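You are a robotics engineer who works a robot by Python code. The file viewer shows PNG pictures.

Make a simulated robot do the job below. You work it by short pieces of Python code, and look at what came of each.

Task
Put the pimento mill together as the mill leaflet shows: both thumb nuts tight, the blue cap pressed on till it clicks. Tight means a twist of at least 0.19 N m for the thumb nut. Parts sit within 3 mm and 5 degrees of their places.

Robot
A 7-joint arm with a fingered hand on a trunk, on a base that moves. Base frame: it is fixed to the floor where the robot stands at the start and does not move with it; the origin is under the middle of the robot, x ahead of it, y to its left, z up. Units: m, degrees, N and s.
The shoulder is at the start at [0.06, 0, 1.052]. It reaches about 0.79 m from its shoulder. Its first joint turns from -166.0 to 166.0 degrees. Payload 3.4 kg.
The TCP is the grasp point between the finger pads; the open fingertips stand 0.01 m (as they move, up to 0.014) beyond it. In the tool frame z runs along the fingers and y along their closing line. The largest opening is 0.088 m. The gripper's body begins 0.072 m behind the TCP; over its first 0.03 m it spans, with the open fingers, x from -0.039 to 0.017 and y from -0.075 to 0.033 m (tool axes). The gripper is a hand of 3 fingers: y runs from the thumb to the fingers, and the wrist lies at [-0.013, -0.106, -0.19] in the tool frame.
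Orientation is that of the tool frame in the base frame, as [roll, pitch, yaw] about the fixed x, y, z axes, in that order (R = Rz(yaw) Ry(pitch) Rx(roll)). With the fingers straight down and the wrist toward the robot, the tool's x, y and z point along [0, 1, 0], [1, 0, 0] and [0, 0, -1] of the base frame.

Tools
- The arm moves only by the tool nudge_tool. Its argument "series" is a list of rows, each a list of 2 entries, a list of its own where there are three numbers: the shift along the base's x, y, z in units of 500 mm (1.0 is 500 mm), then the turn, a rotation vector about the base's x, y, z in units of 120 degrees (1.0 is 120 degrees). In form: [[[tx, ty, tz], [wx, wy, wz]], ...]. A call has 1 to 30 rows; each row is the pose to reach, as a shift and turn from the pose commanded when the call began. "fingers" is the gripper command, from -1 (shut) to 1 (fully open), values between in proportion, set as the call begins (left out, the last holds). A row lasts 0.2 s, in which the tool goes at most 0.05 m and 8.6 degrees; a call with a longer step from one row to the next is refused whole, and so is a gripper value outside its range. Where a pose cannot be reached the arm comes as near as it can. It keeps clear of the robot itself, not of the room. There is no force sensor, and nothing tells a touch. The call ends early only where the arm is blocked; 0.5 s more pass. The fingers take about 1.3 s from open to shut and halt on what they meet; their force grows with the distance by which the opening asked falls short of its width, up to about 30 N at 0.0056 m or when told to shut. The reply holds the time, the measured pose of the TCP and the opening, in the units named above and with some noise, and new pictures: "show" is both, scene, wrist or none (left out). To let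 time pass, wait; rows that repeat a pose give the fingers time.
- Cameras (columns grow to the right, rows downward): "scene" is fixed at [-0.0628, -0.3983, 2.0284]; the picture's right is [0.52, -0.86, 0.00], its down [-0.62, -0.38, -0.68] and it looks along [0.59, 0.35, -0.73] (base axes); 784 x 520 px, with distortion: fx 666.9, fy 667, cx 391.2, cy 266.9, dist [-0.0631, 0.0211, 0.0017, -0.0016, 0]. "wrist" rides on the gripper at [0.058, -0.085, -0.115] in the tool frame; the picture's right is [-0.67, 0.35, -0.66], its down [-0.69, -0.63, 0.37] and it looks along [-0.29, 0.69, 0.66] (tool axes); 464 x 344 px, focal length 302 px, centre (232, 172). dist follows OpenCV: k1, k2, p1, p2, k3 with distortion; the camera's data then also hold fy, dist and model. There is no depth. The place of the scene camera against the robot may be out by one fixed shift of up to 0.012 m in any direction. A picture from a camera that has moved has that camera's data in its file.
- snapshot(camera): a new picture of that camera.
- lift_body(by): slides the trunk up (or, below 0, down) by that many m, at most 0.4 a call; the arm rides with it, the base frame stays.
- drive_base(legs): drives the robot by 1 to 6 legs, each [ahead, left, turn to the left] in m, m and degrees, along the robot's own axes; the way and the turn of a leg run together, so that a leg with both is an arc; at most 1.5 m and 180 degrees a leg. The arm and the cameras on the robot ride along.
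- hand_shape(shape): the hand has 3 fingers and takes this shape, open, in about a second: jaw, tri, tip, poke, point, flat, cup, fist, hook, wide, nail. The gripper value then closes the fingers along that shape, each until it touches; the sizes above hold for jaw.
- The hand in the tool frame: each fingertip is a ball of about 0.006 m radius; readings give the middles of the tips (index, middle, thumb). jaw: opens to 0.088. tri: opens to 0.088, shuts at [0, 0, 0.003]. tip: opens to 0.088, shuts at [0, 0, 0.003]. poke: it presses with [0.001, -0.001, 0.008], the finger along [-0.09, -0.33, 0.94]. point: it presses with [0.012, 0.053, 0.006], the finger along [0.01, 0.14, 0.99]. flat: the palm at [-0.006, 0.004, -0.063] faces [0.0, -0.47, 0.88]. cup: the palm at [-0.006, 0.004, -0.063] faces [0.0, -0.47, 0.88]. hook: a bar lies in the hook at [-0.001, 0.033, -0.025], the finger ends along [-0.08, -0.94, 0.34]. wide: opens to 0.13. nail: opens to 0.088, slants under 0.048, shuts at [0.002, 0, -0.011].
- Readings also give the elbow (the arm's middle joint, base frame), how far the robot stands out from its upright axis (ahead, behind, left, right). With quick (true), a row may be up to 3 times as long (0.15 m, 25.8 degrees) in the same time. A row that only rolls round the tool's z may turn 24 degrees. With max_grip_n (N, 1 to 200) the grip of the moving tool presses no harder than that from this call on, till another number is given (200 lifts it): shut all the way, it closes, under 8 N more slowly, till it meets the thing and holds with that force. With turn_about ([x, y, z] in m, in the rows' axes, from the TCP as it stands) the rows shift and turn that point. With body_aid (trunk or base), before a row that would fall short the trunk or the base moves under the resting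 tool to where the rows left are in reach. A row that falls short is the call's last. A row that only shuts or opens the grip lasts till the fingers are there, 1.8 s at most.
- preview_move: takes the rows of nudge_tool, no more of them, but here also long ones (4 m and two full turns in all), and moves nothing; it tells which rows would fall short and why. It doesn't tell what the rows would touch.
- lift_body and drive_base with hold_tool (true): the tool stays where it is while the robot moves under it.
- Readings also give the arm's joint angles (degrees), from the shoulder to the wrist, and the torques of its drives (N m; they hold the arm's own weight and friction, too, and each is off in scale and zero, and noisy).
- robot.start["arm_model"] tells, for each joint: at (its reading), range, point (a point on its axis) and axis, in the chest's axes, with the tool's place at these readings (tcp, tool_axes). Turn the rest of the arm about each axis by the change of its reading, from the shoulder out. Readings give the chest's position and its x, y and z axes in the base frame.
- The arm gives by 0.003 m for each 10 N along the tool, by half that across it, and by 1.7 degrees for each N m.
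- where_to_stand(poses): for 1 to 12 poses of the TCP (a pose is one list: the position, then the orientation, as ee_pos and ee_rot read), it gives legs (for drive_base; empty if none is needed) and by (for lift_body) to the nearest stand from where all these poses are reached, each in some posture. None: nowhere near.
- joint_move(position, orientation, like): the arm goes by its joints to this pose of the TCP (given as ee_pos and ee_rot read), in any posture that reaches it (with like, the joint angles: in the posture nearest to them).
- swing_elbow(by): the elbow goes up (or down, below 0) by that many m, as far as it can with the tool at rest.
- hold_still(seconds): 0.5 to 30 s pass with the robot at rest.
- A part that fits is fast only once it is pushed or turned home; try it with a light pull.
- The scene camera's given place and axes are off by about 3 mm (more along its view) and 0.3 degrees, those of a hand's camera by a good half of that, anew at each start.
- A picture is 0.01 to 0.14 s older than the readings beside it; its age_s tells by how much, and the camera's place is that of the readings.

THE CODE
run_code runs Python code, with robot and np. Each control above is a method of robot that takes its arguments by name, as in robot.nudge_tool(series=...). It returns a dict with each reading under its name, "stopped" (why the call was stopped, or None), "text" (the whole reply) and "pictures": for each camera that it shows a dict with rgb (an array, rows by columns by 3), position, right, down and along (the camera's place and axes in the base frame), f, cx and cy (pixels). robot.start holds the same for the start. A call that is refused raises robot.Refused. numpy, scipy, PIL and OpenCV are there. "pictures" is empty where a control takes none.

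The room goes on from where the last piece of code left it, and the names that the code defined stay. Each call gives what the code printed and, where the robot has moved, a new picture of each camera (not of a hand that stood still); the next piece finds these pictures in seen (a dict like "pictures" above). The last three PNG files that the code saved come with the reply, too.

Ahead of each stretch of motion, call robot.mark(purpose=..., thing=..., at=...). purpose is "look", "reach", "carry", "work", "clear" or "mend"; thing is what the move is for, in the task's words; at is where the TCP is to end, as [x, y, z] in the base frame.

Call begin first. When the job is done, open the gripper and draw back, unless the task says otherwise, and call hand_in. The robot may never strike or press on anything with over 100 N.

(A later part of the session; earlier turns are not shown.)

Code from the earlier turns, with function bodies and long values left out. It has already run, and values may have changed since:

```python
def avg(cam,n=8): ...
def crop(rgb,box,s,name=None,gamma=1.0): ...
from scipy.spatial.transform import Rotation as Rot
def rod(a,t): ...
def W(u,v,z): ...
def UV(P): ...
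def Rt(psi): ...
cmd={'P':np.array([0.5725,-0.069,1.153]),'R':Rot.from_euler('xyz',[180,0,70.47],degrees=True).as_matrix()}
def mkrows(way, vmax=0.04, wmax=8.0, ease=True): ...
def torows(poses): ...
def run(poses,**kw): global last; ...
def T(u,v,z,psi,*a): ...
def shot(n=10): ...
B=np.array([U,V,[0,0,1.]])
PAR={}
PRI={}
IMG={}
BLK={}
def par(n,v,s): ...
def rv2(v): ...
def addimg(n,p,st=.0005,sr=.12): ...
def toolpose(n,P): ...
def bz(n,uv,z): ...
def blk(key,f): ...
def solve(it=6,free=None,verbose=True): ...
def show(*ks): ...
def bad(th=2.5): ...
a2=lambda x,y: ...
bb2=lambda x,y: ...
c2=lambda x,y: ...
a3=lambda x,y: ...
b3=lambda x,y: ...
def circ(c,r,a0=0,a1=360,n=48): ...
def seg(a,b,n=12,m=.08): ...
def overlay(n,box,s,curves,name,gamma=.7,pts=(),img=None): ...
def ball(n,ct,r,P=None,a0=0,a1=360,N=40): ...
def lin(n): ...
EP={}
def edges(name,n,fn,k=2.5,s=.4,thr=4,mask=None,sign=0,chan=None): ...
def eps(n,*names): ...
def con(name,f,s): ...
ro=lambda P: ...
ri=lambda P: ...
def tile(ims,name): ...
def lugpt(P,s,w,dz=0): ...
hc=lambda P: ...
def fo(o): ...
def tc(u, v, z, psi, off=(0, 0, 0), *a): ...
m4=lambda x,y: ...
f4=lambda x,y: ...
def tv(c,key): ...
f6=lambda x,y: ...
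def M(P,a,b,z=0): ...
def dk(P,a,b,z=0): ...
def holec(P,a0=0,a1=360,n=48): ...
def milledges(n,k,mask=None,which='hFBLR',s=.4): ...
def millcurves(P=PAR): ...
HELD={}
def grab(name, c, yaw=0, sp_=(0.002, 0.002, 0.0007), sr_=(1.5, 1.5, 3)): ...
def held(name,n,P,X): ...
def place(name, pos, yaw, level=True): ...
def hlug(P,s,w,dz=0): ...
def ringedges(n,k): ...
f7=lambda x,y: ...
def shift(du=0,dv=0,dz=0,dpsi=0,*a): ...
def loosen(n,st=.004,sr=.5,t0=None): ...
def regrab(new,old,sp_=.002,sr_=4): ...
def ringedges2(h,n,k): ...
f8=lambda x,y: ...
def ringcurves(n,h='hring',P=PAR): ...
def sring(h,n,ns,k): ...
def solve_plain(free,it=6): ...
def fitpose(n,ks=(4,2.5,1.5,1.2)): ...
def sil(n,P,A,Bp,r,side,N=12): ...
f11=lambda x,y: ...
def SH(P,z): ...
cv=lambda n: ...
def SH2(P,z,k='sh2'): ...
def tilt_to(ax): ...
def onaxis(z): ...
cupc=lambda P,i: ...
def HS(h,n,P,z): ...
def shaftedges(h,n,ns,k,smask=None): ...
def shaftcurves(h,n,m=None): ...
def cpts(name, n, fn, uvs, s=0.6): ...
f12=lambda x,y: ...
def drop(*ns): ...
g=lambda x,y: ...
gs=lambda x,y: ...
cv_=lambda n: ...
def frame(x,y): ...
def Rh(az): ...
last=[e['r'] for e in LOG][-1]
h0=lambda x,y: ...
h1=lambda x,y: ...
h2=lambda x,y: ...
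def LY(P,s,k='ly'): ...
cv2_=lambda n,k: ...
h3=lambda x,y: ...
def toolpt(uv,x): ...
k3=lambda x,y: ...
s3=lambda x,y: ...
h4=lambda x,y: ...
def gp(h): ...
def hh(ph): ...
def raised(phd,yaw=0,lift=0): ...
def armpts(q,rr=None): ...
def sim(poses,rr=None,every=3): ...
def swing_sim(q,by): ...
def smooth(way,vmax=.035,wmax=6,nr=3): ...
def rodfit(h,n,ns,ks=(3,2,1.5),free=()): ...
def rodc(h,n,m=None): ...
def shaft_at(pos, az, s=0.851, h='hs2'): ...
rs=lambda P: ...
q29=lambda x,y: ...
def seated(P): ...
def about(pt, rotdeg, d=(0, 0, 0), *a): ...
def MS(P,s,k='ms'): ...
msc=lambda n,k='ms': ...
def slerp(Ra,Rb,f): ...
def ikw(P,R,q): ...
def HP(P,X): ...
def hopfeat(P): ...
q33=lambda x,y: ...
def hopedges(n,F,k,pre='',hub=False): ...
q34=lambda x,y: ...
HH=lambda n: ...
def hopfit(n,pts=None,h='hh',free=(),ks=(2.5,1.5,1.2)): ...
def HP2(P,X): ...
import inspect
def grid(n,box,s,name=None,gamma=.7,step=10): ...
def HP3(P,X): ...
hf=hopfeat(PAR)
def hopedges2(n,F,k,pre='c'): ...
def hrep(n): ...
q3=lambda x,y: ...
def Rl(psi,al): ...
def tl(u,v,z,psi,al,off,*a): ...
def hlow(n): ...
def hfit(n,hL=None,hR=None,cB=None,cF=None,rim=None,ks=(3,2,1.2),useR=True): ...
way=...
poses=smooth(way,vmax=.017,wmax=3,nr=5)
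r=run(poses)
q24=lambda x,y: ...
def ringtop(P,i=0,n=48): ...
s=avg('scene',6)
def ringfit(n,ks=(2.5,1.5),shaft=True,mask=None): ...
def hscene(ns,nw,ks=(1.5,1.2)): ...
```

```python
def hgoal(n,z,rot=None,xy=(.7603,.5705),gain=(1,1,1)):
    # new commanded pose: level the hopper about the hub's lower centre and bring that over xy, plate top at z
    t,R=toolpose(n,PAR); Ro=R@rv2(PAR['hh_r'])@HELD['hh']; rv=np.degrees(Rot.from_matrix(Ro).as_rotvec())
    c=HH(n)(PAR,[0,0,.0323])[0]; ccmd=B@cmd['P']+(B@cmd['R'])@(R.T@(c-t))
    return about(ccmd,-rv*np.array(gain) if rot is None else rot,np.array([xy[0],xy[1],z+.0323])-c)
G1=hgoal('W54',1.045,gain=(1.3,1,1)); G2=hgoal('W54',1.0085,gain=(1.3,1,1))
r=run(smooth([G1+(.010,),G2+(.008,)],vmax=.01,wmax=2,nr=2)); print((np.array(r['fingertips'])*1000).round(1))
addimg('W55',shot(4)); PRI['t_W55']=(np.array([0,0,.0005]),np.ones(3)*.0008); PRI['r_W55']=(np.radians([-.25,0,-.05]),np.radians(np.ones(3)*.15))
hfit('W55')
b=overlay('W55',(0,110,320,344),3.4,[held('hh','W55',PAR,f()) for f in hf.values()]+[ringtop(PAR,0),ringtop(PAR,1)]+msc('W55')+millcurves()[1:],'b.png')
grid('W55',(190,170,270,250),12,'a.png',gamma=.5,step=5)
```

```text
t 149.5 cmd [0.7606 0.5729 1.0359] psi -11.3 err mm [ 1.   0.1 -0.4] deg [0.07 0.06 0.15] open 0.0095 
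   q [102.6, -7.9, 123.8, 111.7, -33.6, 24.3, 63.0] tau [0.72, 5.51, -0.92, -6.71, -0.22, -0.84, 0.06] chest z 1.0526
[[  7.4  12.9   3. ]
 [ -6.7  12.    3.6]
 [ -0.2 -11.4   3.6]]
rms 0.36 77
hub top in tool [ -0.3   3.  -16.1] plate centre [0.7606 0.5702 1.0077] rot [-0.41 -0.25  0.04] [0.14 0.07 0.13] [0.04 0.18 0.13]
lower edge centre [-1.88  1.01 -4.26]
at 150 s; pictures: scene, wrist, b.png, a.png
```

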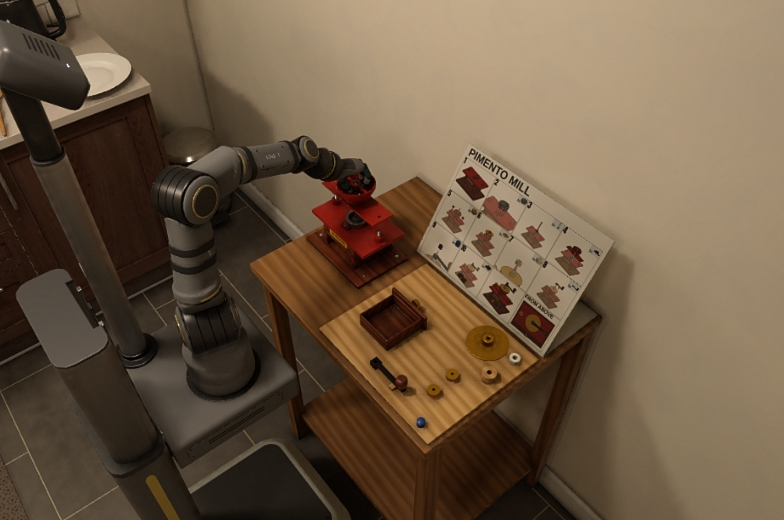

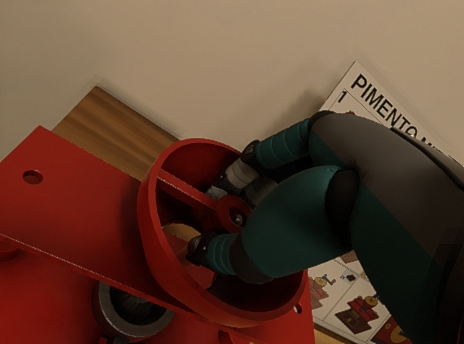

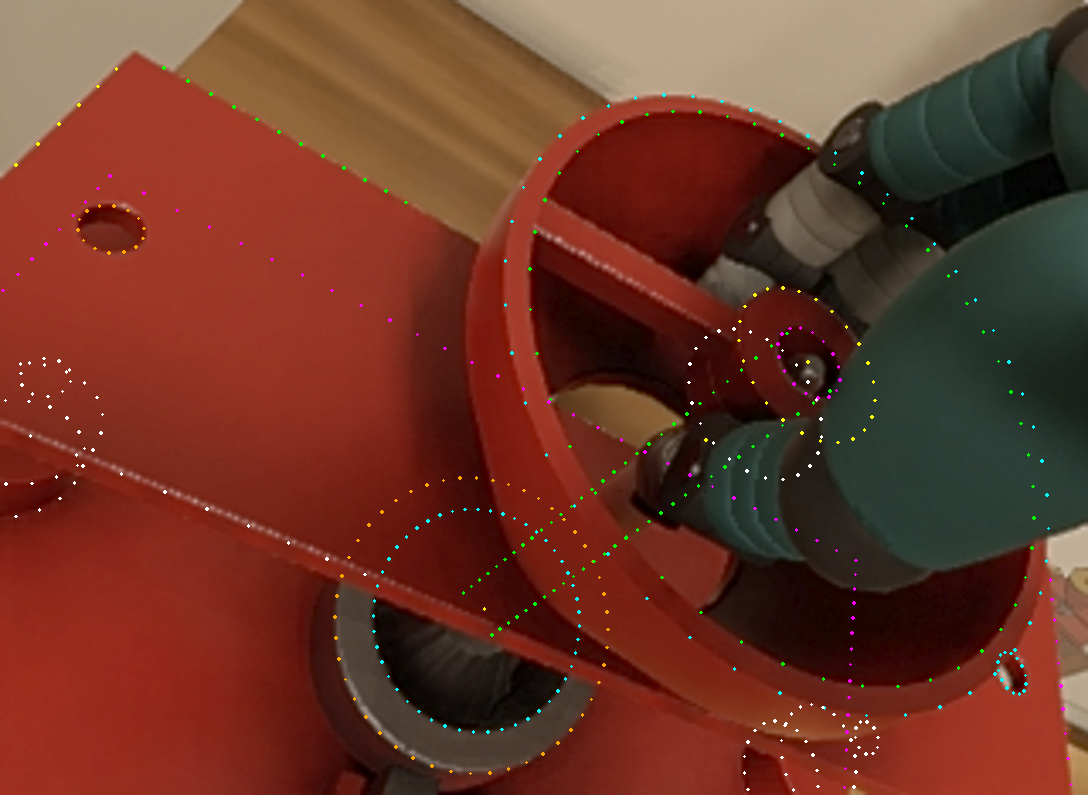

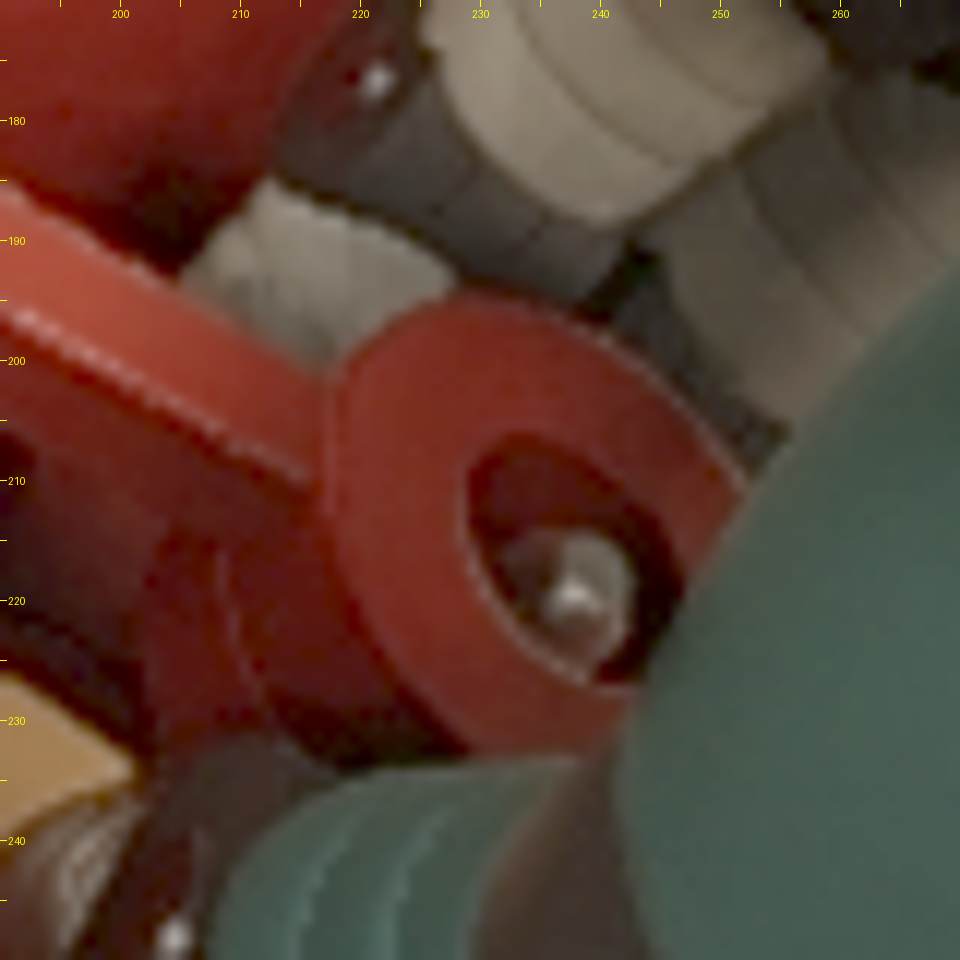

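```python
ringfit('W55',mask=lambda x,y:y>278+(x-100)*.42)
print(PAR['t_W55']*1000,np.degrees(PAR['r_W55'])); hrep('W55')
print('hub top',HH('W55')(PAR,[0,0,.0444]),'hub low',HH('W55')(PAR,[0,0,.0323]))
for z in(1.051,1.052,1.053,1.054): print(z,bz('W55',(240.0,219.7),z))
s=avg('scene',6); addimg('S55',s)
overlay('S55',(300,150,420,265),8,[held('hh','W55',PAR,f()) for f in hf.values()]+[ringtop(PAR,0)]+millcurves()[1:],'a.png')
tip=MS(PAR,1.004)
overlay('W55',(215,190,265,240),18,[HH('W55')(PAR,hf['hubi'](n=40)),HH('W55')(PAR,hf['hubo'](n=40)),circ(tip,.0017,n=20),circ(tip-[0,0,.002],.0028,n=20)],'b.png',gamma=.5)
```

```text
rms 0.36 120
[ 0.0536  0.2962 -0.0551] [-0.2132 -0.0058 -0.0501]
hub top in tool [ -0.3   3.  -16.1] plate centre [0.7607 0.5704 1.0076] rot [-0.62 -0.25 -0.01] [0.14 0.07 0.13] [0.04 0.18 0.13]
hub top [[0.7605 0.5709 1.052 ]] hub low [[0.7605 0.5708 1.0399]]
1.051 [0.7604 0.5688 1.051 ]
1.052 [0.7594 0.5696 1.052 ]
1.053 [0.7583 0.5703 1.053 ]
1.054 [0.7573 0.571  1.054 ]
at 150 s; pictures: a.png, b.png
```

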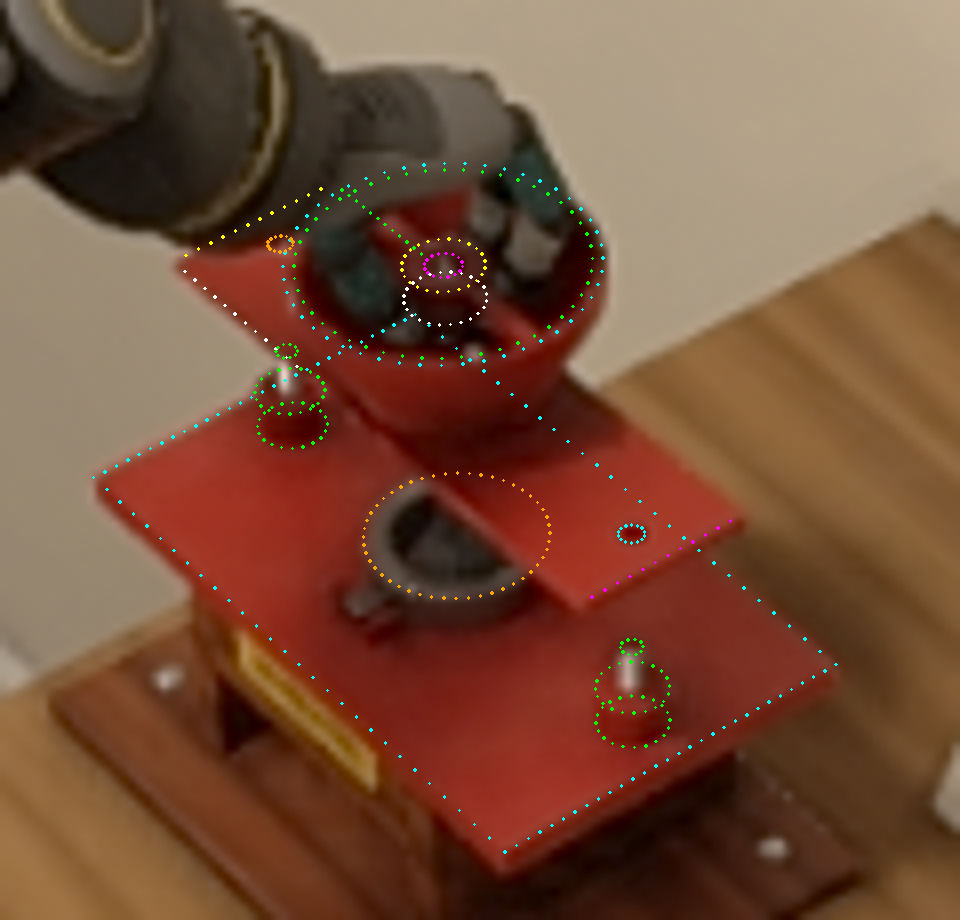

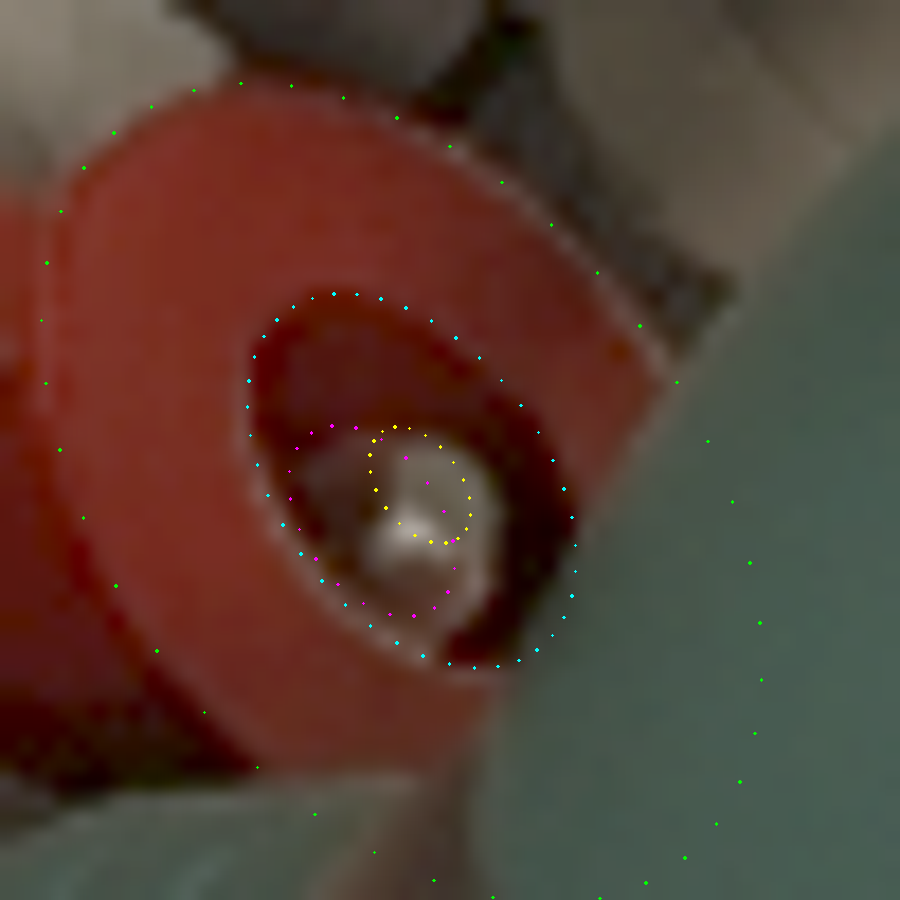

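```python
G1=hgoal('W55',1.0070,xy=(.7598,.5699),gain=(1.3,1,1)); G2=hgoal('W55',.9915,xy=(.7598,.5699),gain=(1.3,1,1))
r=run([G1,G1]+[(G1[0]+(G2[0]-G1[0])*f,G2[1]) for f in(.08,.18,.3,.45,.6,.75,.9,1)]); print((np.array(r['fingertips'])*1000).round(1))
addimg('W56',shot(4)); PRI['t_W56']=(np.array([0,0.0002,0]),np.ones(3)*.0008); PRI['r_W56']=(np.radians([-.2,0,-.05]),np.radians(np.ones(3)*.15))
PAR['t_W56'][:]=PAR['t_W55']; PAR['r_W56'][:]=PAR['r_W55']
hfit('W56')
b=overlay('W56',(0,110,320,344),3.4,[held('hh','W56',PAR,f()) for f in hf.values()]+[ringtop(PAR,0),ringtop(PAR,1)]+msc('W56')+millcurves()[1:],'b.png')
```

```text
t 152.0 cmd [0.7599 0.5721 1.0198] psi -11.4 err mm [ 1.1 -0.  -0.1] deg [-0.12 -0.2   0.16] open 0.0095 
   q [102.7, -9.7, 123.0, 113.8, -32.8, 20.7, 63.9] tau [-0.3, 6.47, -1.54, -6.22, -0.32, -0.84, 0.17] chest z 1.0526
[[  7.4  12.9   3. ]
 [ -6.7  12.    3.6]
 [ -0.2 -11.4   3.6]]
rms 0.36 77
hub top in tool [ -0.3   2.9 -16.1] plate centre [0.7596 0.5699 0.9914] rot [ 0.03  0.15 -0.09] [0.14 0.07 0.13] [0.04 0.18 0.13]
lower edge centre [-1.87  0.87 -4.23]
at 152 s; pictures: scene, wrist, b.png
```

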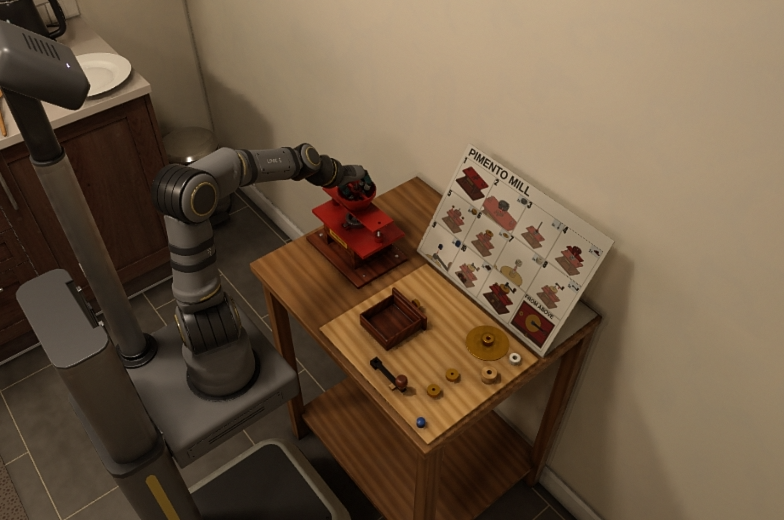

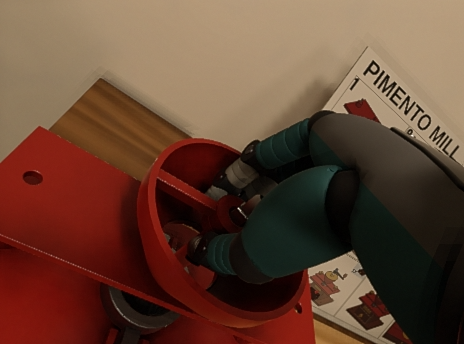

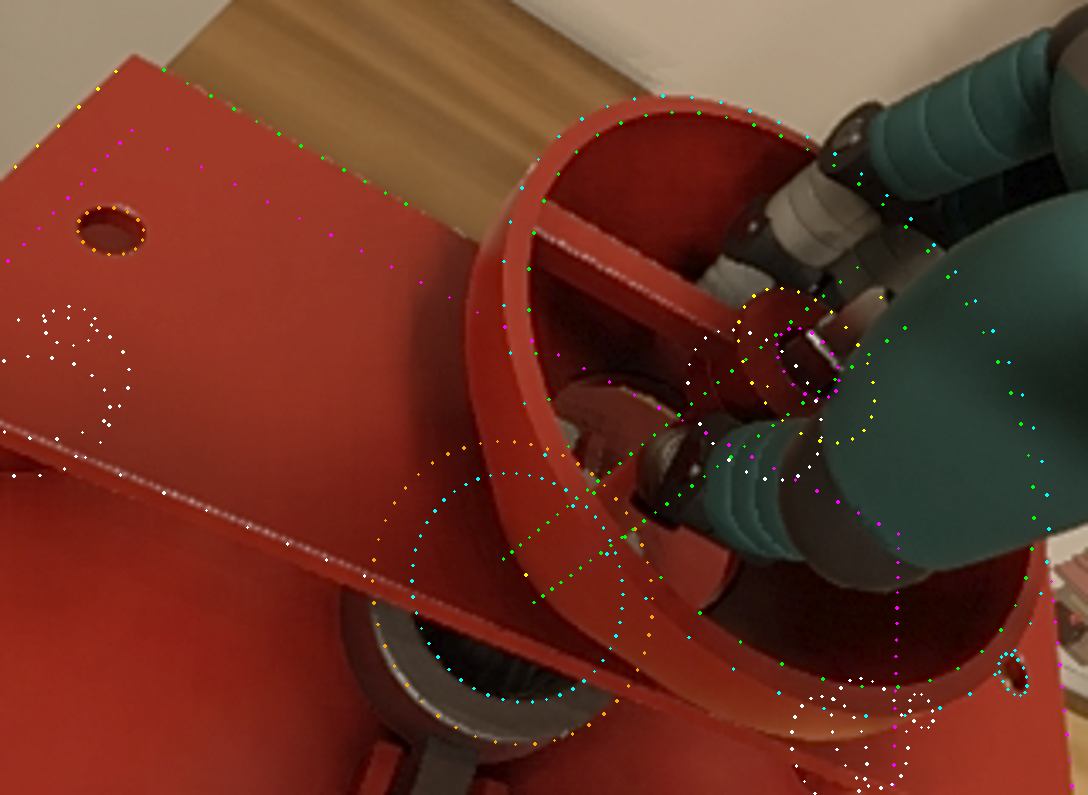

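```python
ringfit('W56',mask=lambda x,y:y>290+(x-108)*.42)
print(PAR['t_W56']*1000,np.degrees(PAR['r_W56'])); hrep('W56')
G=hgoal('W56',.9665,xy=(.7597,.5700))
G1=(cmd['P']+(G[0]-cmd['P'])*[1,1,.75],G[1])
r=run(smooth([G1+(.005,),G+(.002,)],vmax=.005,nr=1)); print((np.array(r['fingertips'])*1000).round(1))
addimg('W57',shot(4)); PAR['t_W57'][:]=PAR['t_W56']; PAR['r_W57'][:]=PAR['r_W56']
hfit('W57')
b=overlay('W57',(0,110,320,344),3.4,[held('hh','W57',PAR,f()) for f in hf.values()],'b.png')
s=avg('scene',4); addimg('S57',s); crop(s['rgb'],(300,150,420,265),8,'a.png',.7)
```

```text
rms 0.42 103
[ 0.2354 -0.5293 -0.0842] [-0.2125 -0.0107 -0.0496]
hub top in tool [ -0.3   2.9 -16.1] plate centre [0.7598 0.5691 0.9914] rot [ 0.03  0.15 -0.09] [0.14 0.07 0.13] [0.04 0.18 0.13]
t 154.0 cmd [0.7597 0.573  0.9949] psi -11.3 err mm [ 1.3 -0.7 -1.4] deg [-0.1  -0.05  0.06] open 0.0095 
   q [103.1, -14.0, 122.7, 115.8, -31.4, 15.8, 65.5] tau [-0.07, 6.21, -1.71, -6.52, -0.15, -0.7, 0.11] chest z 1.0526
[[  7.4  12.9   3. ]
 [ -6.7  12.    3.6]
 [ -0.2 -11.4   3.6]]
rms 0.56 77
hub top in tool [ -0.3   2.9 -16.1] plate centre [0.7601 0.5699 0.9666] rot [-0.15 -0.53  0.03] [0.14 0.08 0.14] [0.04 0.18 0.13]
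lower edge centre [-1.91  0.99 -4.28]
at 154 s; pictures: scene, wrist, b.png, a.png
```

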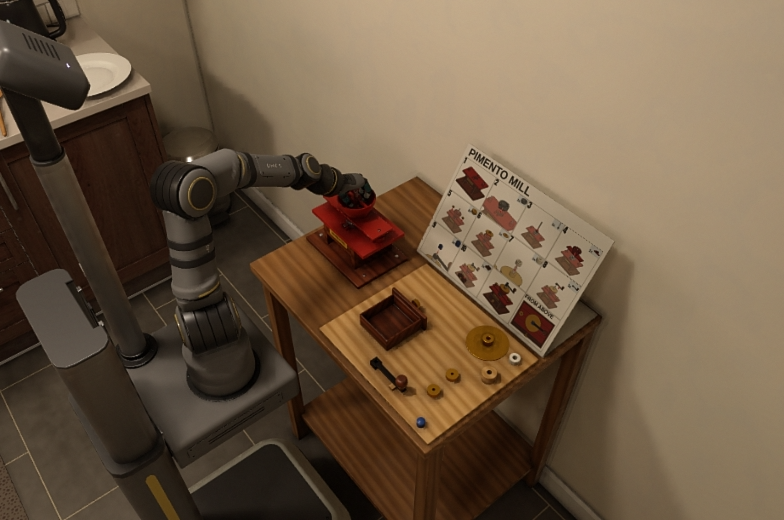

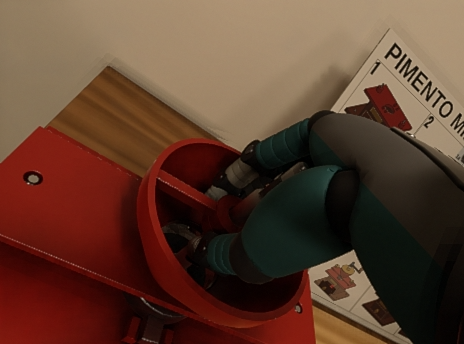

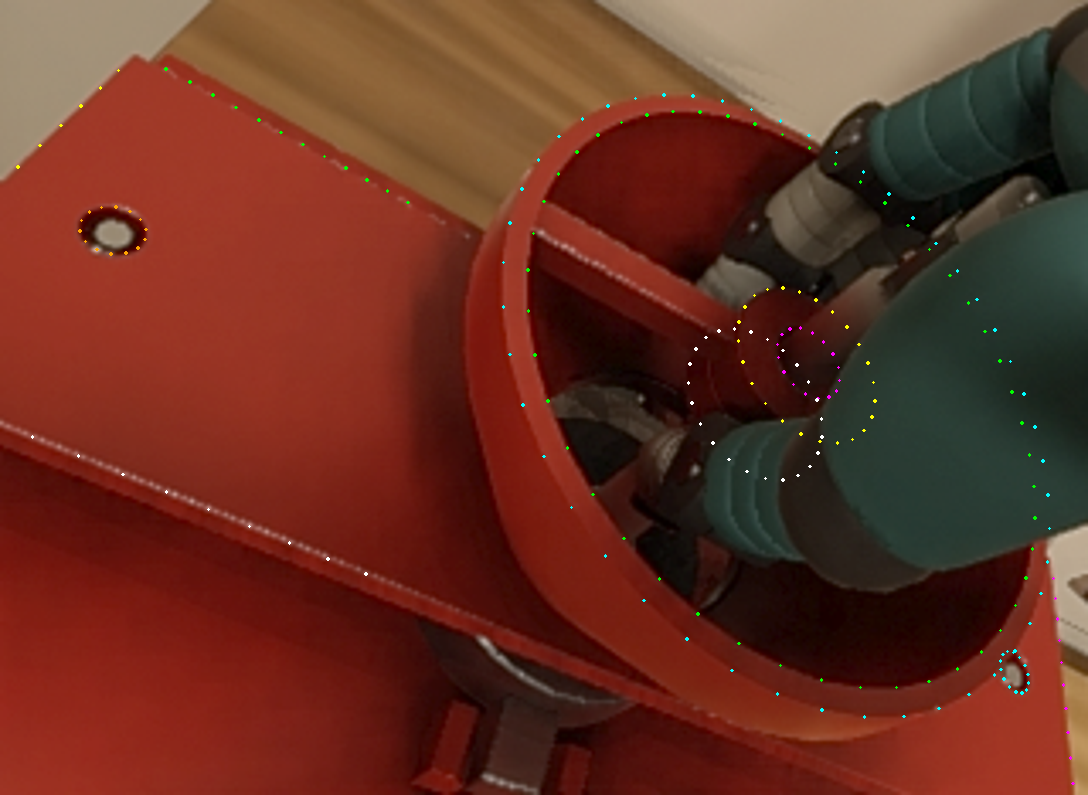

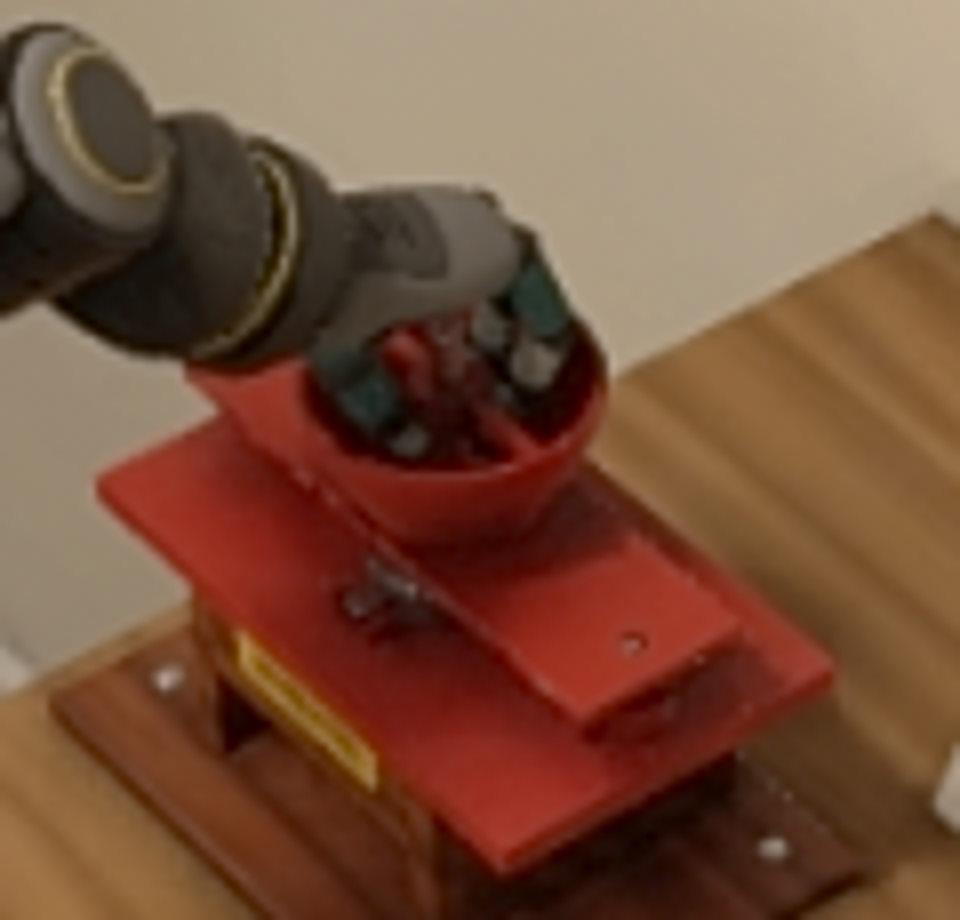

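```python
c=HH('W57')(PAR,[0,0,.0323])[0]
G=about(c,UV(cmd['R'][:,0])*3*(1 if UV(cmd['R'][:,0])[1]>0 else -1),(0,0,-.003)); print(UV(G[0]),UV(G[1][:,2]),UV(cmd['R'][:,2]))
r=run(mkrows([G],.0015,1.5,False),fingers=fo(.015)); print((np.array(r['fingertips'])*1000).round(1))
addimg('W58',shot(3)); PAR['t_W58'][:]=PAR['t_W56']; PAR['r_W58'][:]=PAR['r_W56']
crop(IMG['W58']['rgb'],(0,110,340,344),3,'b.png',.7)
```

```text
[0.7595 0.573  0.9919] [ 0.1373  0.1143 -0.9839] [ 0.1882  0.1043 -0.9766]
t 155.0 cmd [0.7595 0.573  0.9919] psi -10.9 err mm [0.4 0.2 1.1] deg [-0.2  -0.04  0.16] open 0.0139 
   q [111.4, -13.4, 130.5, 113.7, -23.9, 18.3, 56.7] tau [0.25, 7.0, -1.07, -4.58, -0.13, -0.53, 0.09] chest z 1.0527
[[  8.   14.1   3. ]
 [ -7.   15.3   4.7]
 [ -0.3 -15.6   3.1]]
at 155 s; pictures: scene, wrist, b.png
```

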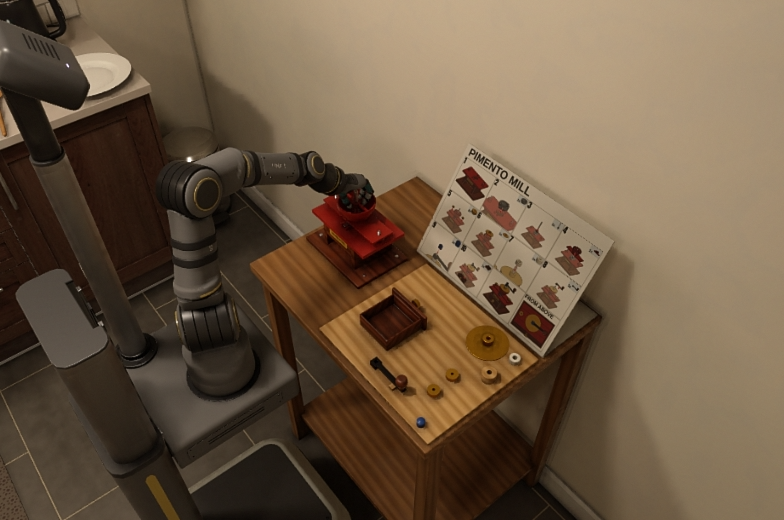

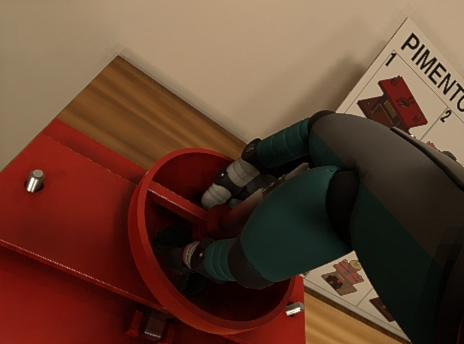

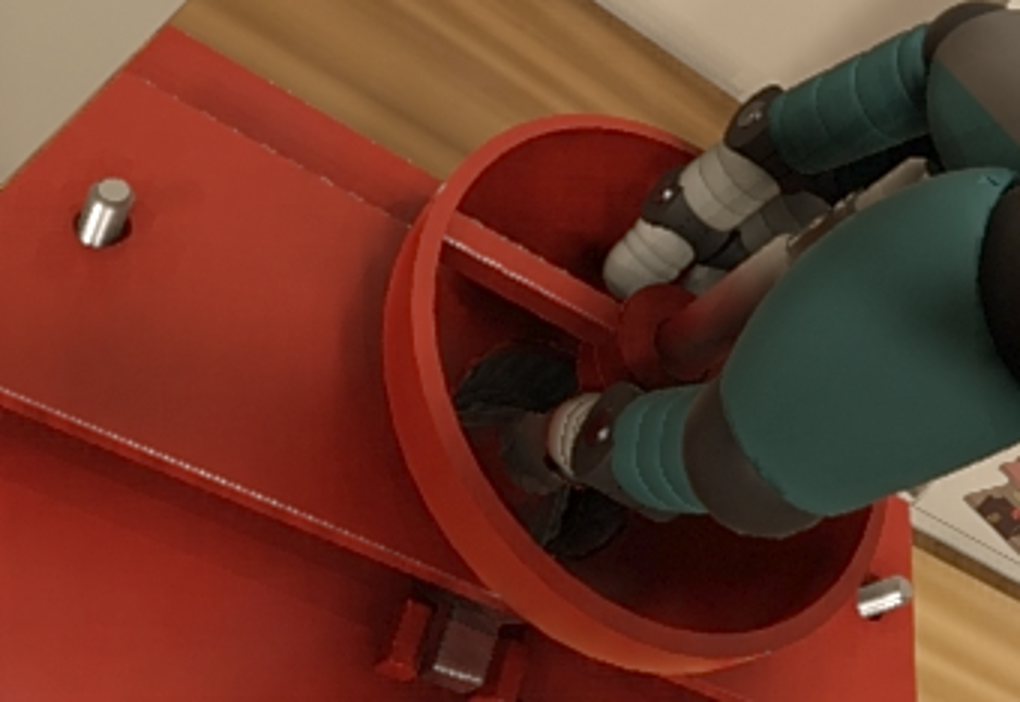

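```python
for k in [k for k in BLK if 'hh_t' in BLK[k][1]]: BLK.pop(k); EP.pop(k,None)
grab('hh',[.7597,.57,.9534],0,sp_=(.003,.003,.005))
hfit('W58',q3(103,225+150),None,None,None,[(575/3,110+127/3),(440/3,110+280/3),(520/3,110+520/3),(720/3,110+632/3),(850/3,110+570/3)])
F=HH('W58'); sc=lambda g:[circ(M(PAR,0,g*PAR['stud'][0],PAR['stud'][3]),.0023,n=14)]
b=overlay('W58',(0,110,340,344),3,[held('hh','W58',PAR,f()) for f in hf.values()]+sc(1)+sc(-1),'b.png')
way=[shift(dz=.03),T(.745,.47,1.025,-8),T(.68,.2,.94,0),T(.6753,.1345,.885,0)]
print(robot.preview_move(series=torows(way))['text'])
grid('W26',(0,0,464,344),2.2,'a.png',step=20)
```

```text
rms 0.14
rms 0.67 81
hub top in tool [-2.   1.3 -7.4] plate centre [0.7602 0.5694 0.9546] rot [ 0.04 -0.67  0.02] [0.15 0.08 0.17] [0.06 0.19 0.13]
lower edge centre [-3.63  0.09  4.48]
every row is in reach
fingertips at the last pose, as now bent (base frame): [[0.698, -0.096, 0.882], [0.695, -0.111, 0.88], [0.667, -0.094, 0.882]]
at 155 s; pictures: scene, wrist, b.png, a.png
```

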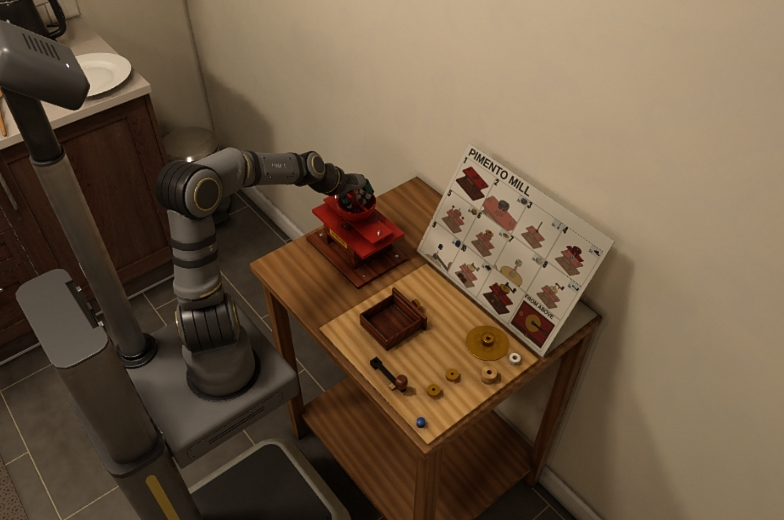

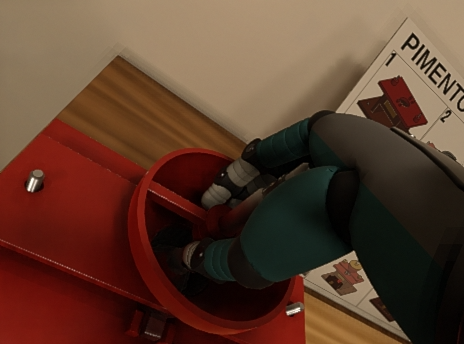

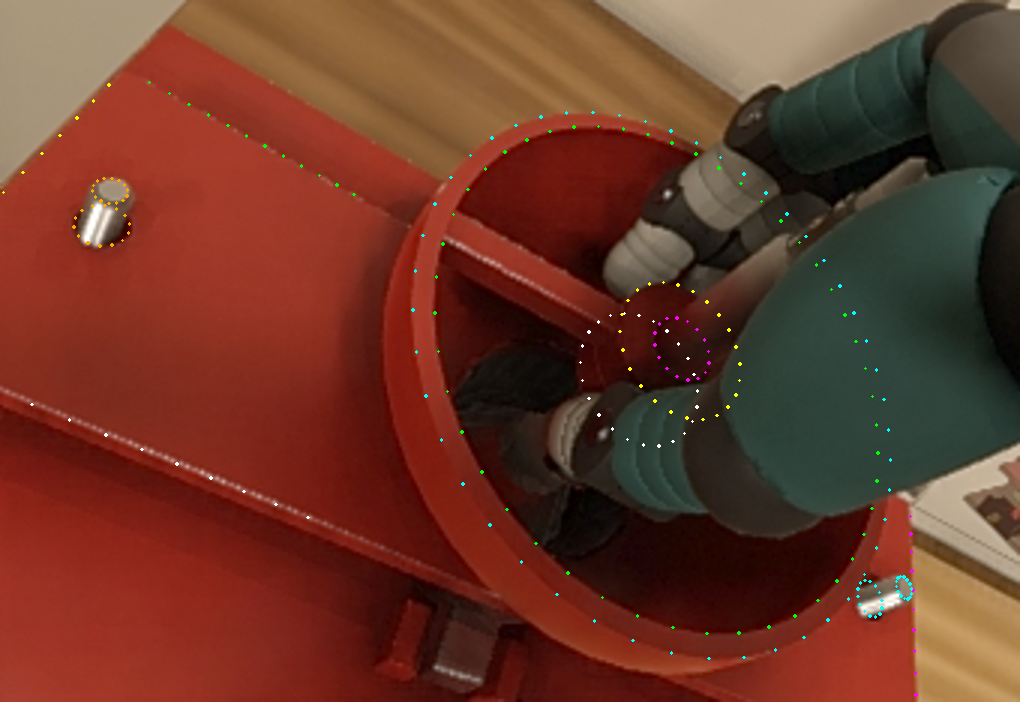

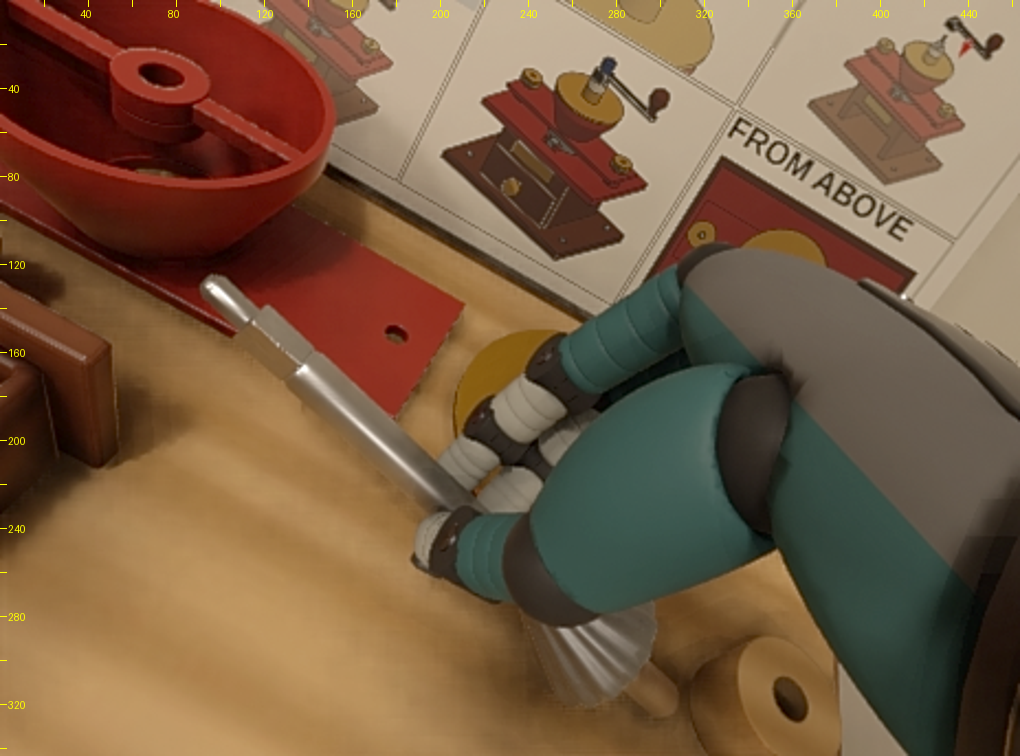

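```python
nb=PAR['nutB'].copy()
robot.mark(purpose='clear',thing='hopper',at=shift(dz=.03)[0].tolist())
P0=UV(cmd['P'])
way=[shift(dz=.003)+(.002,),shift(dz=.032)+(.012,),(W(.757,.53,1.03),slerp(cmd['R'],Rt(0),.3),.025),T(.74,.42,1.02,-3,.04)]
r=run(mkrows(way,.04,6,True)[:-1] if False else smooth(way,vmax=.04,wmax=6,nr=1),fingers=fo(.030))
addimg('W59',shot(3))
robot.mark(purpose='reach',thing='thumb nut',at=W(nb[0],nb[1],.861).tolist())
r=run(smooth([T(.69,.2,.94,0),T(nb[0]-.001,nb[1],.89,0,.03)],vmax=.045,wmax=6,nr=2),fingers=fo(.038))
print((np.array(r['fingertips'])*1000).round(1))
addimg('W60',shot(8)); grid('W60',(100,150,340,344),4,'a.png')
s=avg('scene',8); addimg('S60',s)
HM=lambda P,X:np.atleast_2d(X)@rod([0,0,1],P['hm'][3]).T+P['hm'][:3]
par('hm',[.7597,.57,.9534,0],[.001,.001,.002,.01])
overlay('S60',(300,160,420,265),8,[HM(PAR,f()) for f in hf.values()]+millcurves()[1:2],'b.png')
```

```text
t 158.6 cmd [0.74 0.42 1.02] psi -3.0 err mm [ 1.4 -0.8 -0.2] deg [-0.1  -0.09  0.2 ] open 0.0308 
   q [118.9, -1.0, 117.4, 115.0, -0.3, 27.5, 1.8] tau [-0.16, 3.25, -0.06, -4.88, -0.01, -0.5, 0.07] chest z 1.0527
t 161.4 cmd [0.6743 0.1345 0.89  ] psi 0.0 err mm [ 5.5 22.1 14.7] deg [-0.4 -0.1 -0.1] open 0.0373 
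   q [163.8, -83.6, 86.5, 109.6, 119.9, 92.7, -92.6] tau [0.51, 10.09, -6.03, -0.16, 0.45, 0.02, 0.03] chest z 1.0539
[[  8.1  24.9   2.9]
 [ -7.3  25.1   3.7]
 [ -0.3 -25.6   2.4]]
at 161 s; pictures: scene, wrist, a.png, b.png
```

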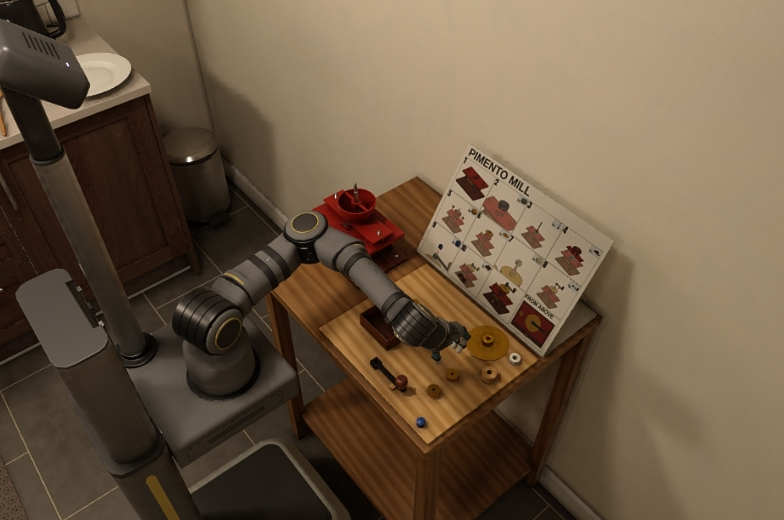

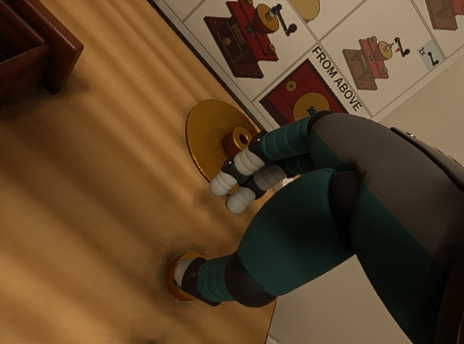

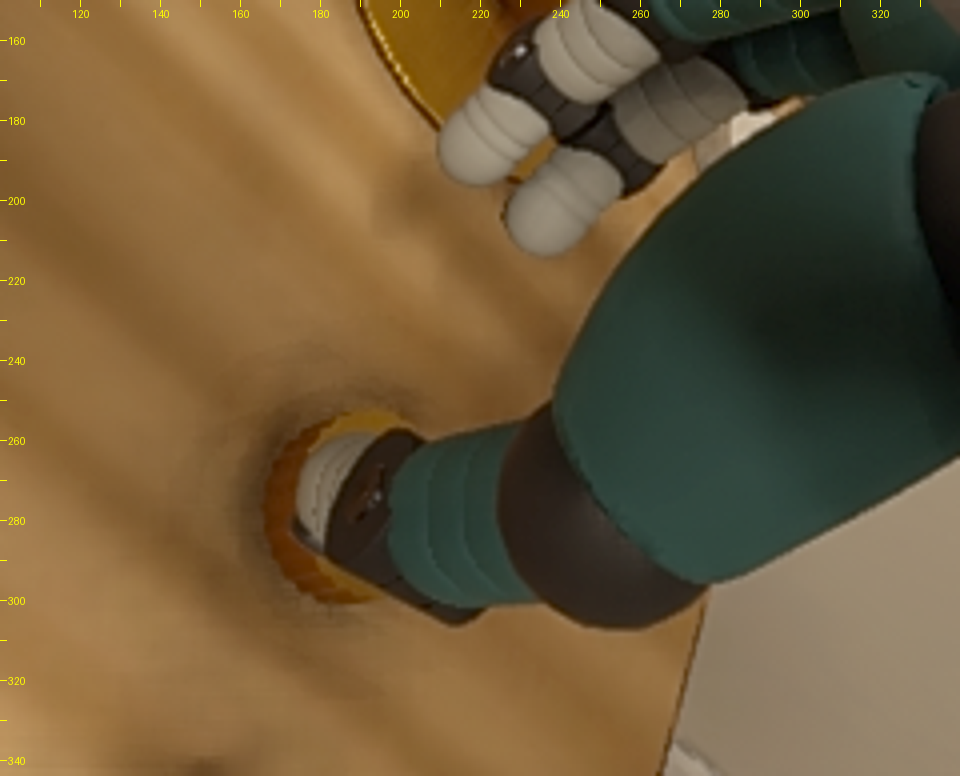

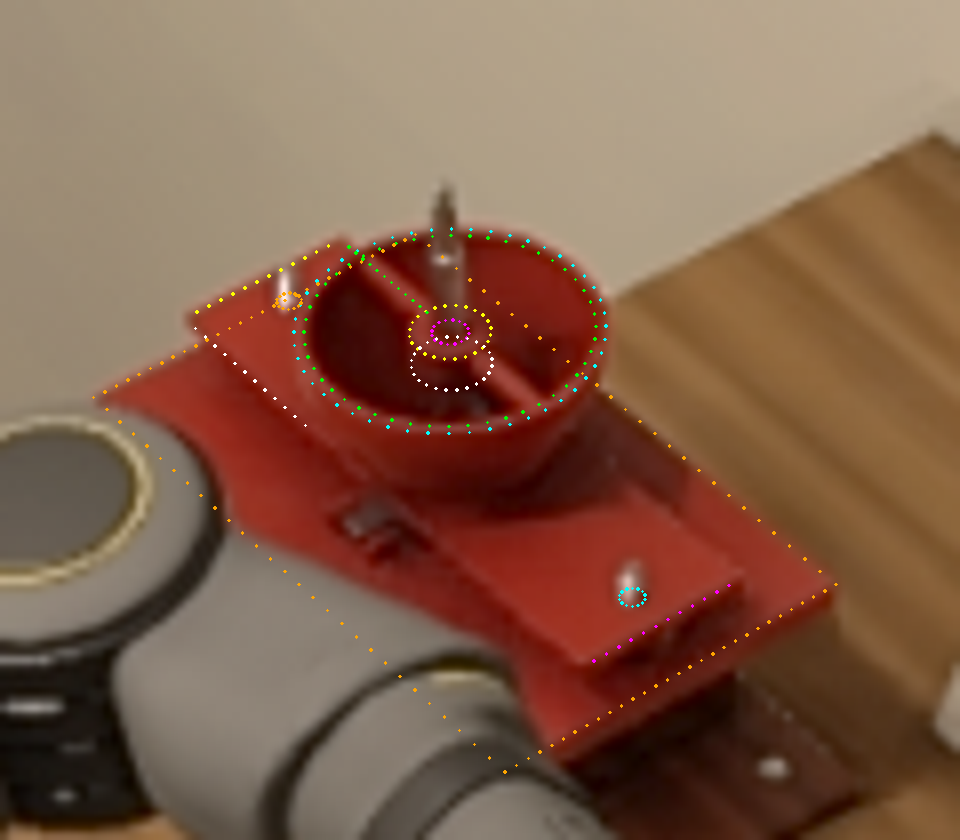

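```python
print(last['text'])
print(UV(np.array(last['elbow'])))
print(armpts(np.array(last['joint angles']),last).round(3))
print([ (j['range'],np.round(j['axis'],2).tolist()) for j in robot.start['arm_model']['joints']] if 'joints' in robot.start['arm_model'] else robot.start['arm_model'])
print(robot.preview_move(series=[[[0,0,0.0],[0,0,0]]])['text'])
```

```text
time_s: 161.4
ee_pos: [0.6931, -0.0793, 0.9047]
ee_rot: [179.9, 0.4, 70.4]
opening: 0.0373
shape: tri
fingertips: [[0.0081, 0.0249, 0.0029], [-0.0073, 0.0251, 0.0037], [-0.0003, -0.0256, 0.0024]]
joint angles: [163.8, -83.6, 86.5, 109.6, 119.9, 92.7, -92.6]
joint torques: [0.51, 10.09, -6.03, -0.16, 0.45, 0.02, 0.03]
elbow: [0.6818, 0.246, 1.0846]
out of reach, approached as far as the arm can: row 10 (row 10: joint 1, 2 at its end (1 is at the shoulder); short by 0.022 m and 0.0 degrees)
joints allow a turn about the tool's z of: [150.0, 0.0]
trunk travel left (down, up): [-0.525, 0.065]
robot x, y, heading: [0.3703, 0.314, -19.6]
stands out: [0.492, 0.278, 0.28, 0.31]
chest position: [0.3696, 0.3141, 1.0539]
chest axes: [[0.9424, -0.3344, 0.0002], [0.3344, 0.9424, -0.0003], [-0.0001, 0.0003, 1.0]]
[0.5606 0.4595 1.0846]
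[[0.304 0.419 0.901]
 [0.304 0.419 1.054]
 [0.379 0.441 1.063]
 [0.562 0.459 1.085]
 [0.59  0.357 1.091]
 [0.576 0.146 1.096]
 [0.618 0.146 1.04 ]]
{'at': [56.16, -0.66, -6.89, 91.37, 33.92, 73.57, -68.31], 'range': [[-164.0, 164.0], [-84.0, 118.0], [-147.0, 147.0], [2.0, 147.0], [-164.0, 164.0], [-115.0, 115.0], [-172.0, 172.0]], 'point': [[0.0606, -0.0001, -0.1532], [0.0607, -0.0001, 0.0003], [0.0602, 0.0006, 0.0784], [0.0747, -0.0282, 0.2611], [0.1199, -0.1172, 0.294], [0.2156, -0.3055, 0.2913], [0.2577, -0.3055, 0.2354]], 'axis': [[-0.0007, 0.0001, -1.0], [0.8306, 0.5568, -0.0005], [-0.0057, 0.0094, 0.9999], [0.8914, 0.4531, 0.0008], [0.4531, -0.8914, -0.0129], [0.7426, 0.3694, 0.5587], [0.6013, 0.0, -0.7991]], 'slides': [False, False, False, False, False, False, False], 'tcp': [0.3214, -0.2928, 0.1014], 'tool_axes': [[0.0002, 1.0, 0.0001], [1.0, -0.0002, -0.0007], [-0.0007, 0.0001, -1.0]]}
every row is in reach
fingertips at the last pose, as now bent (base frame): [[0.719, -0.079, 0.903], [0.714, -0.093, 0.902], [0.669, -0.07, 0.904]]
at 161 s; pictures: scene, wrist
```

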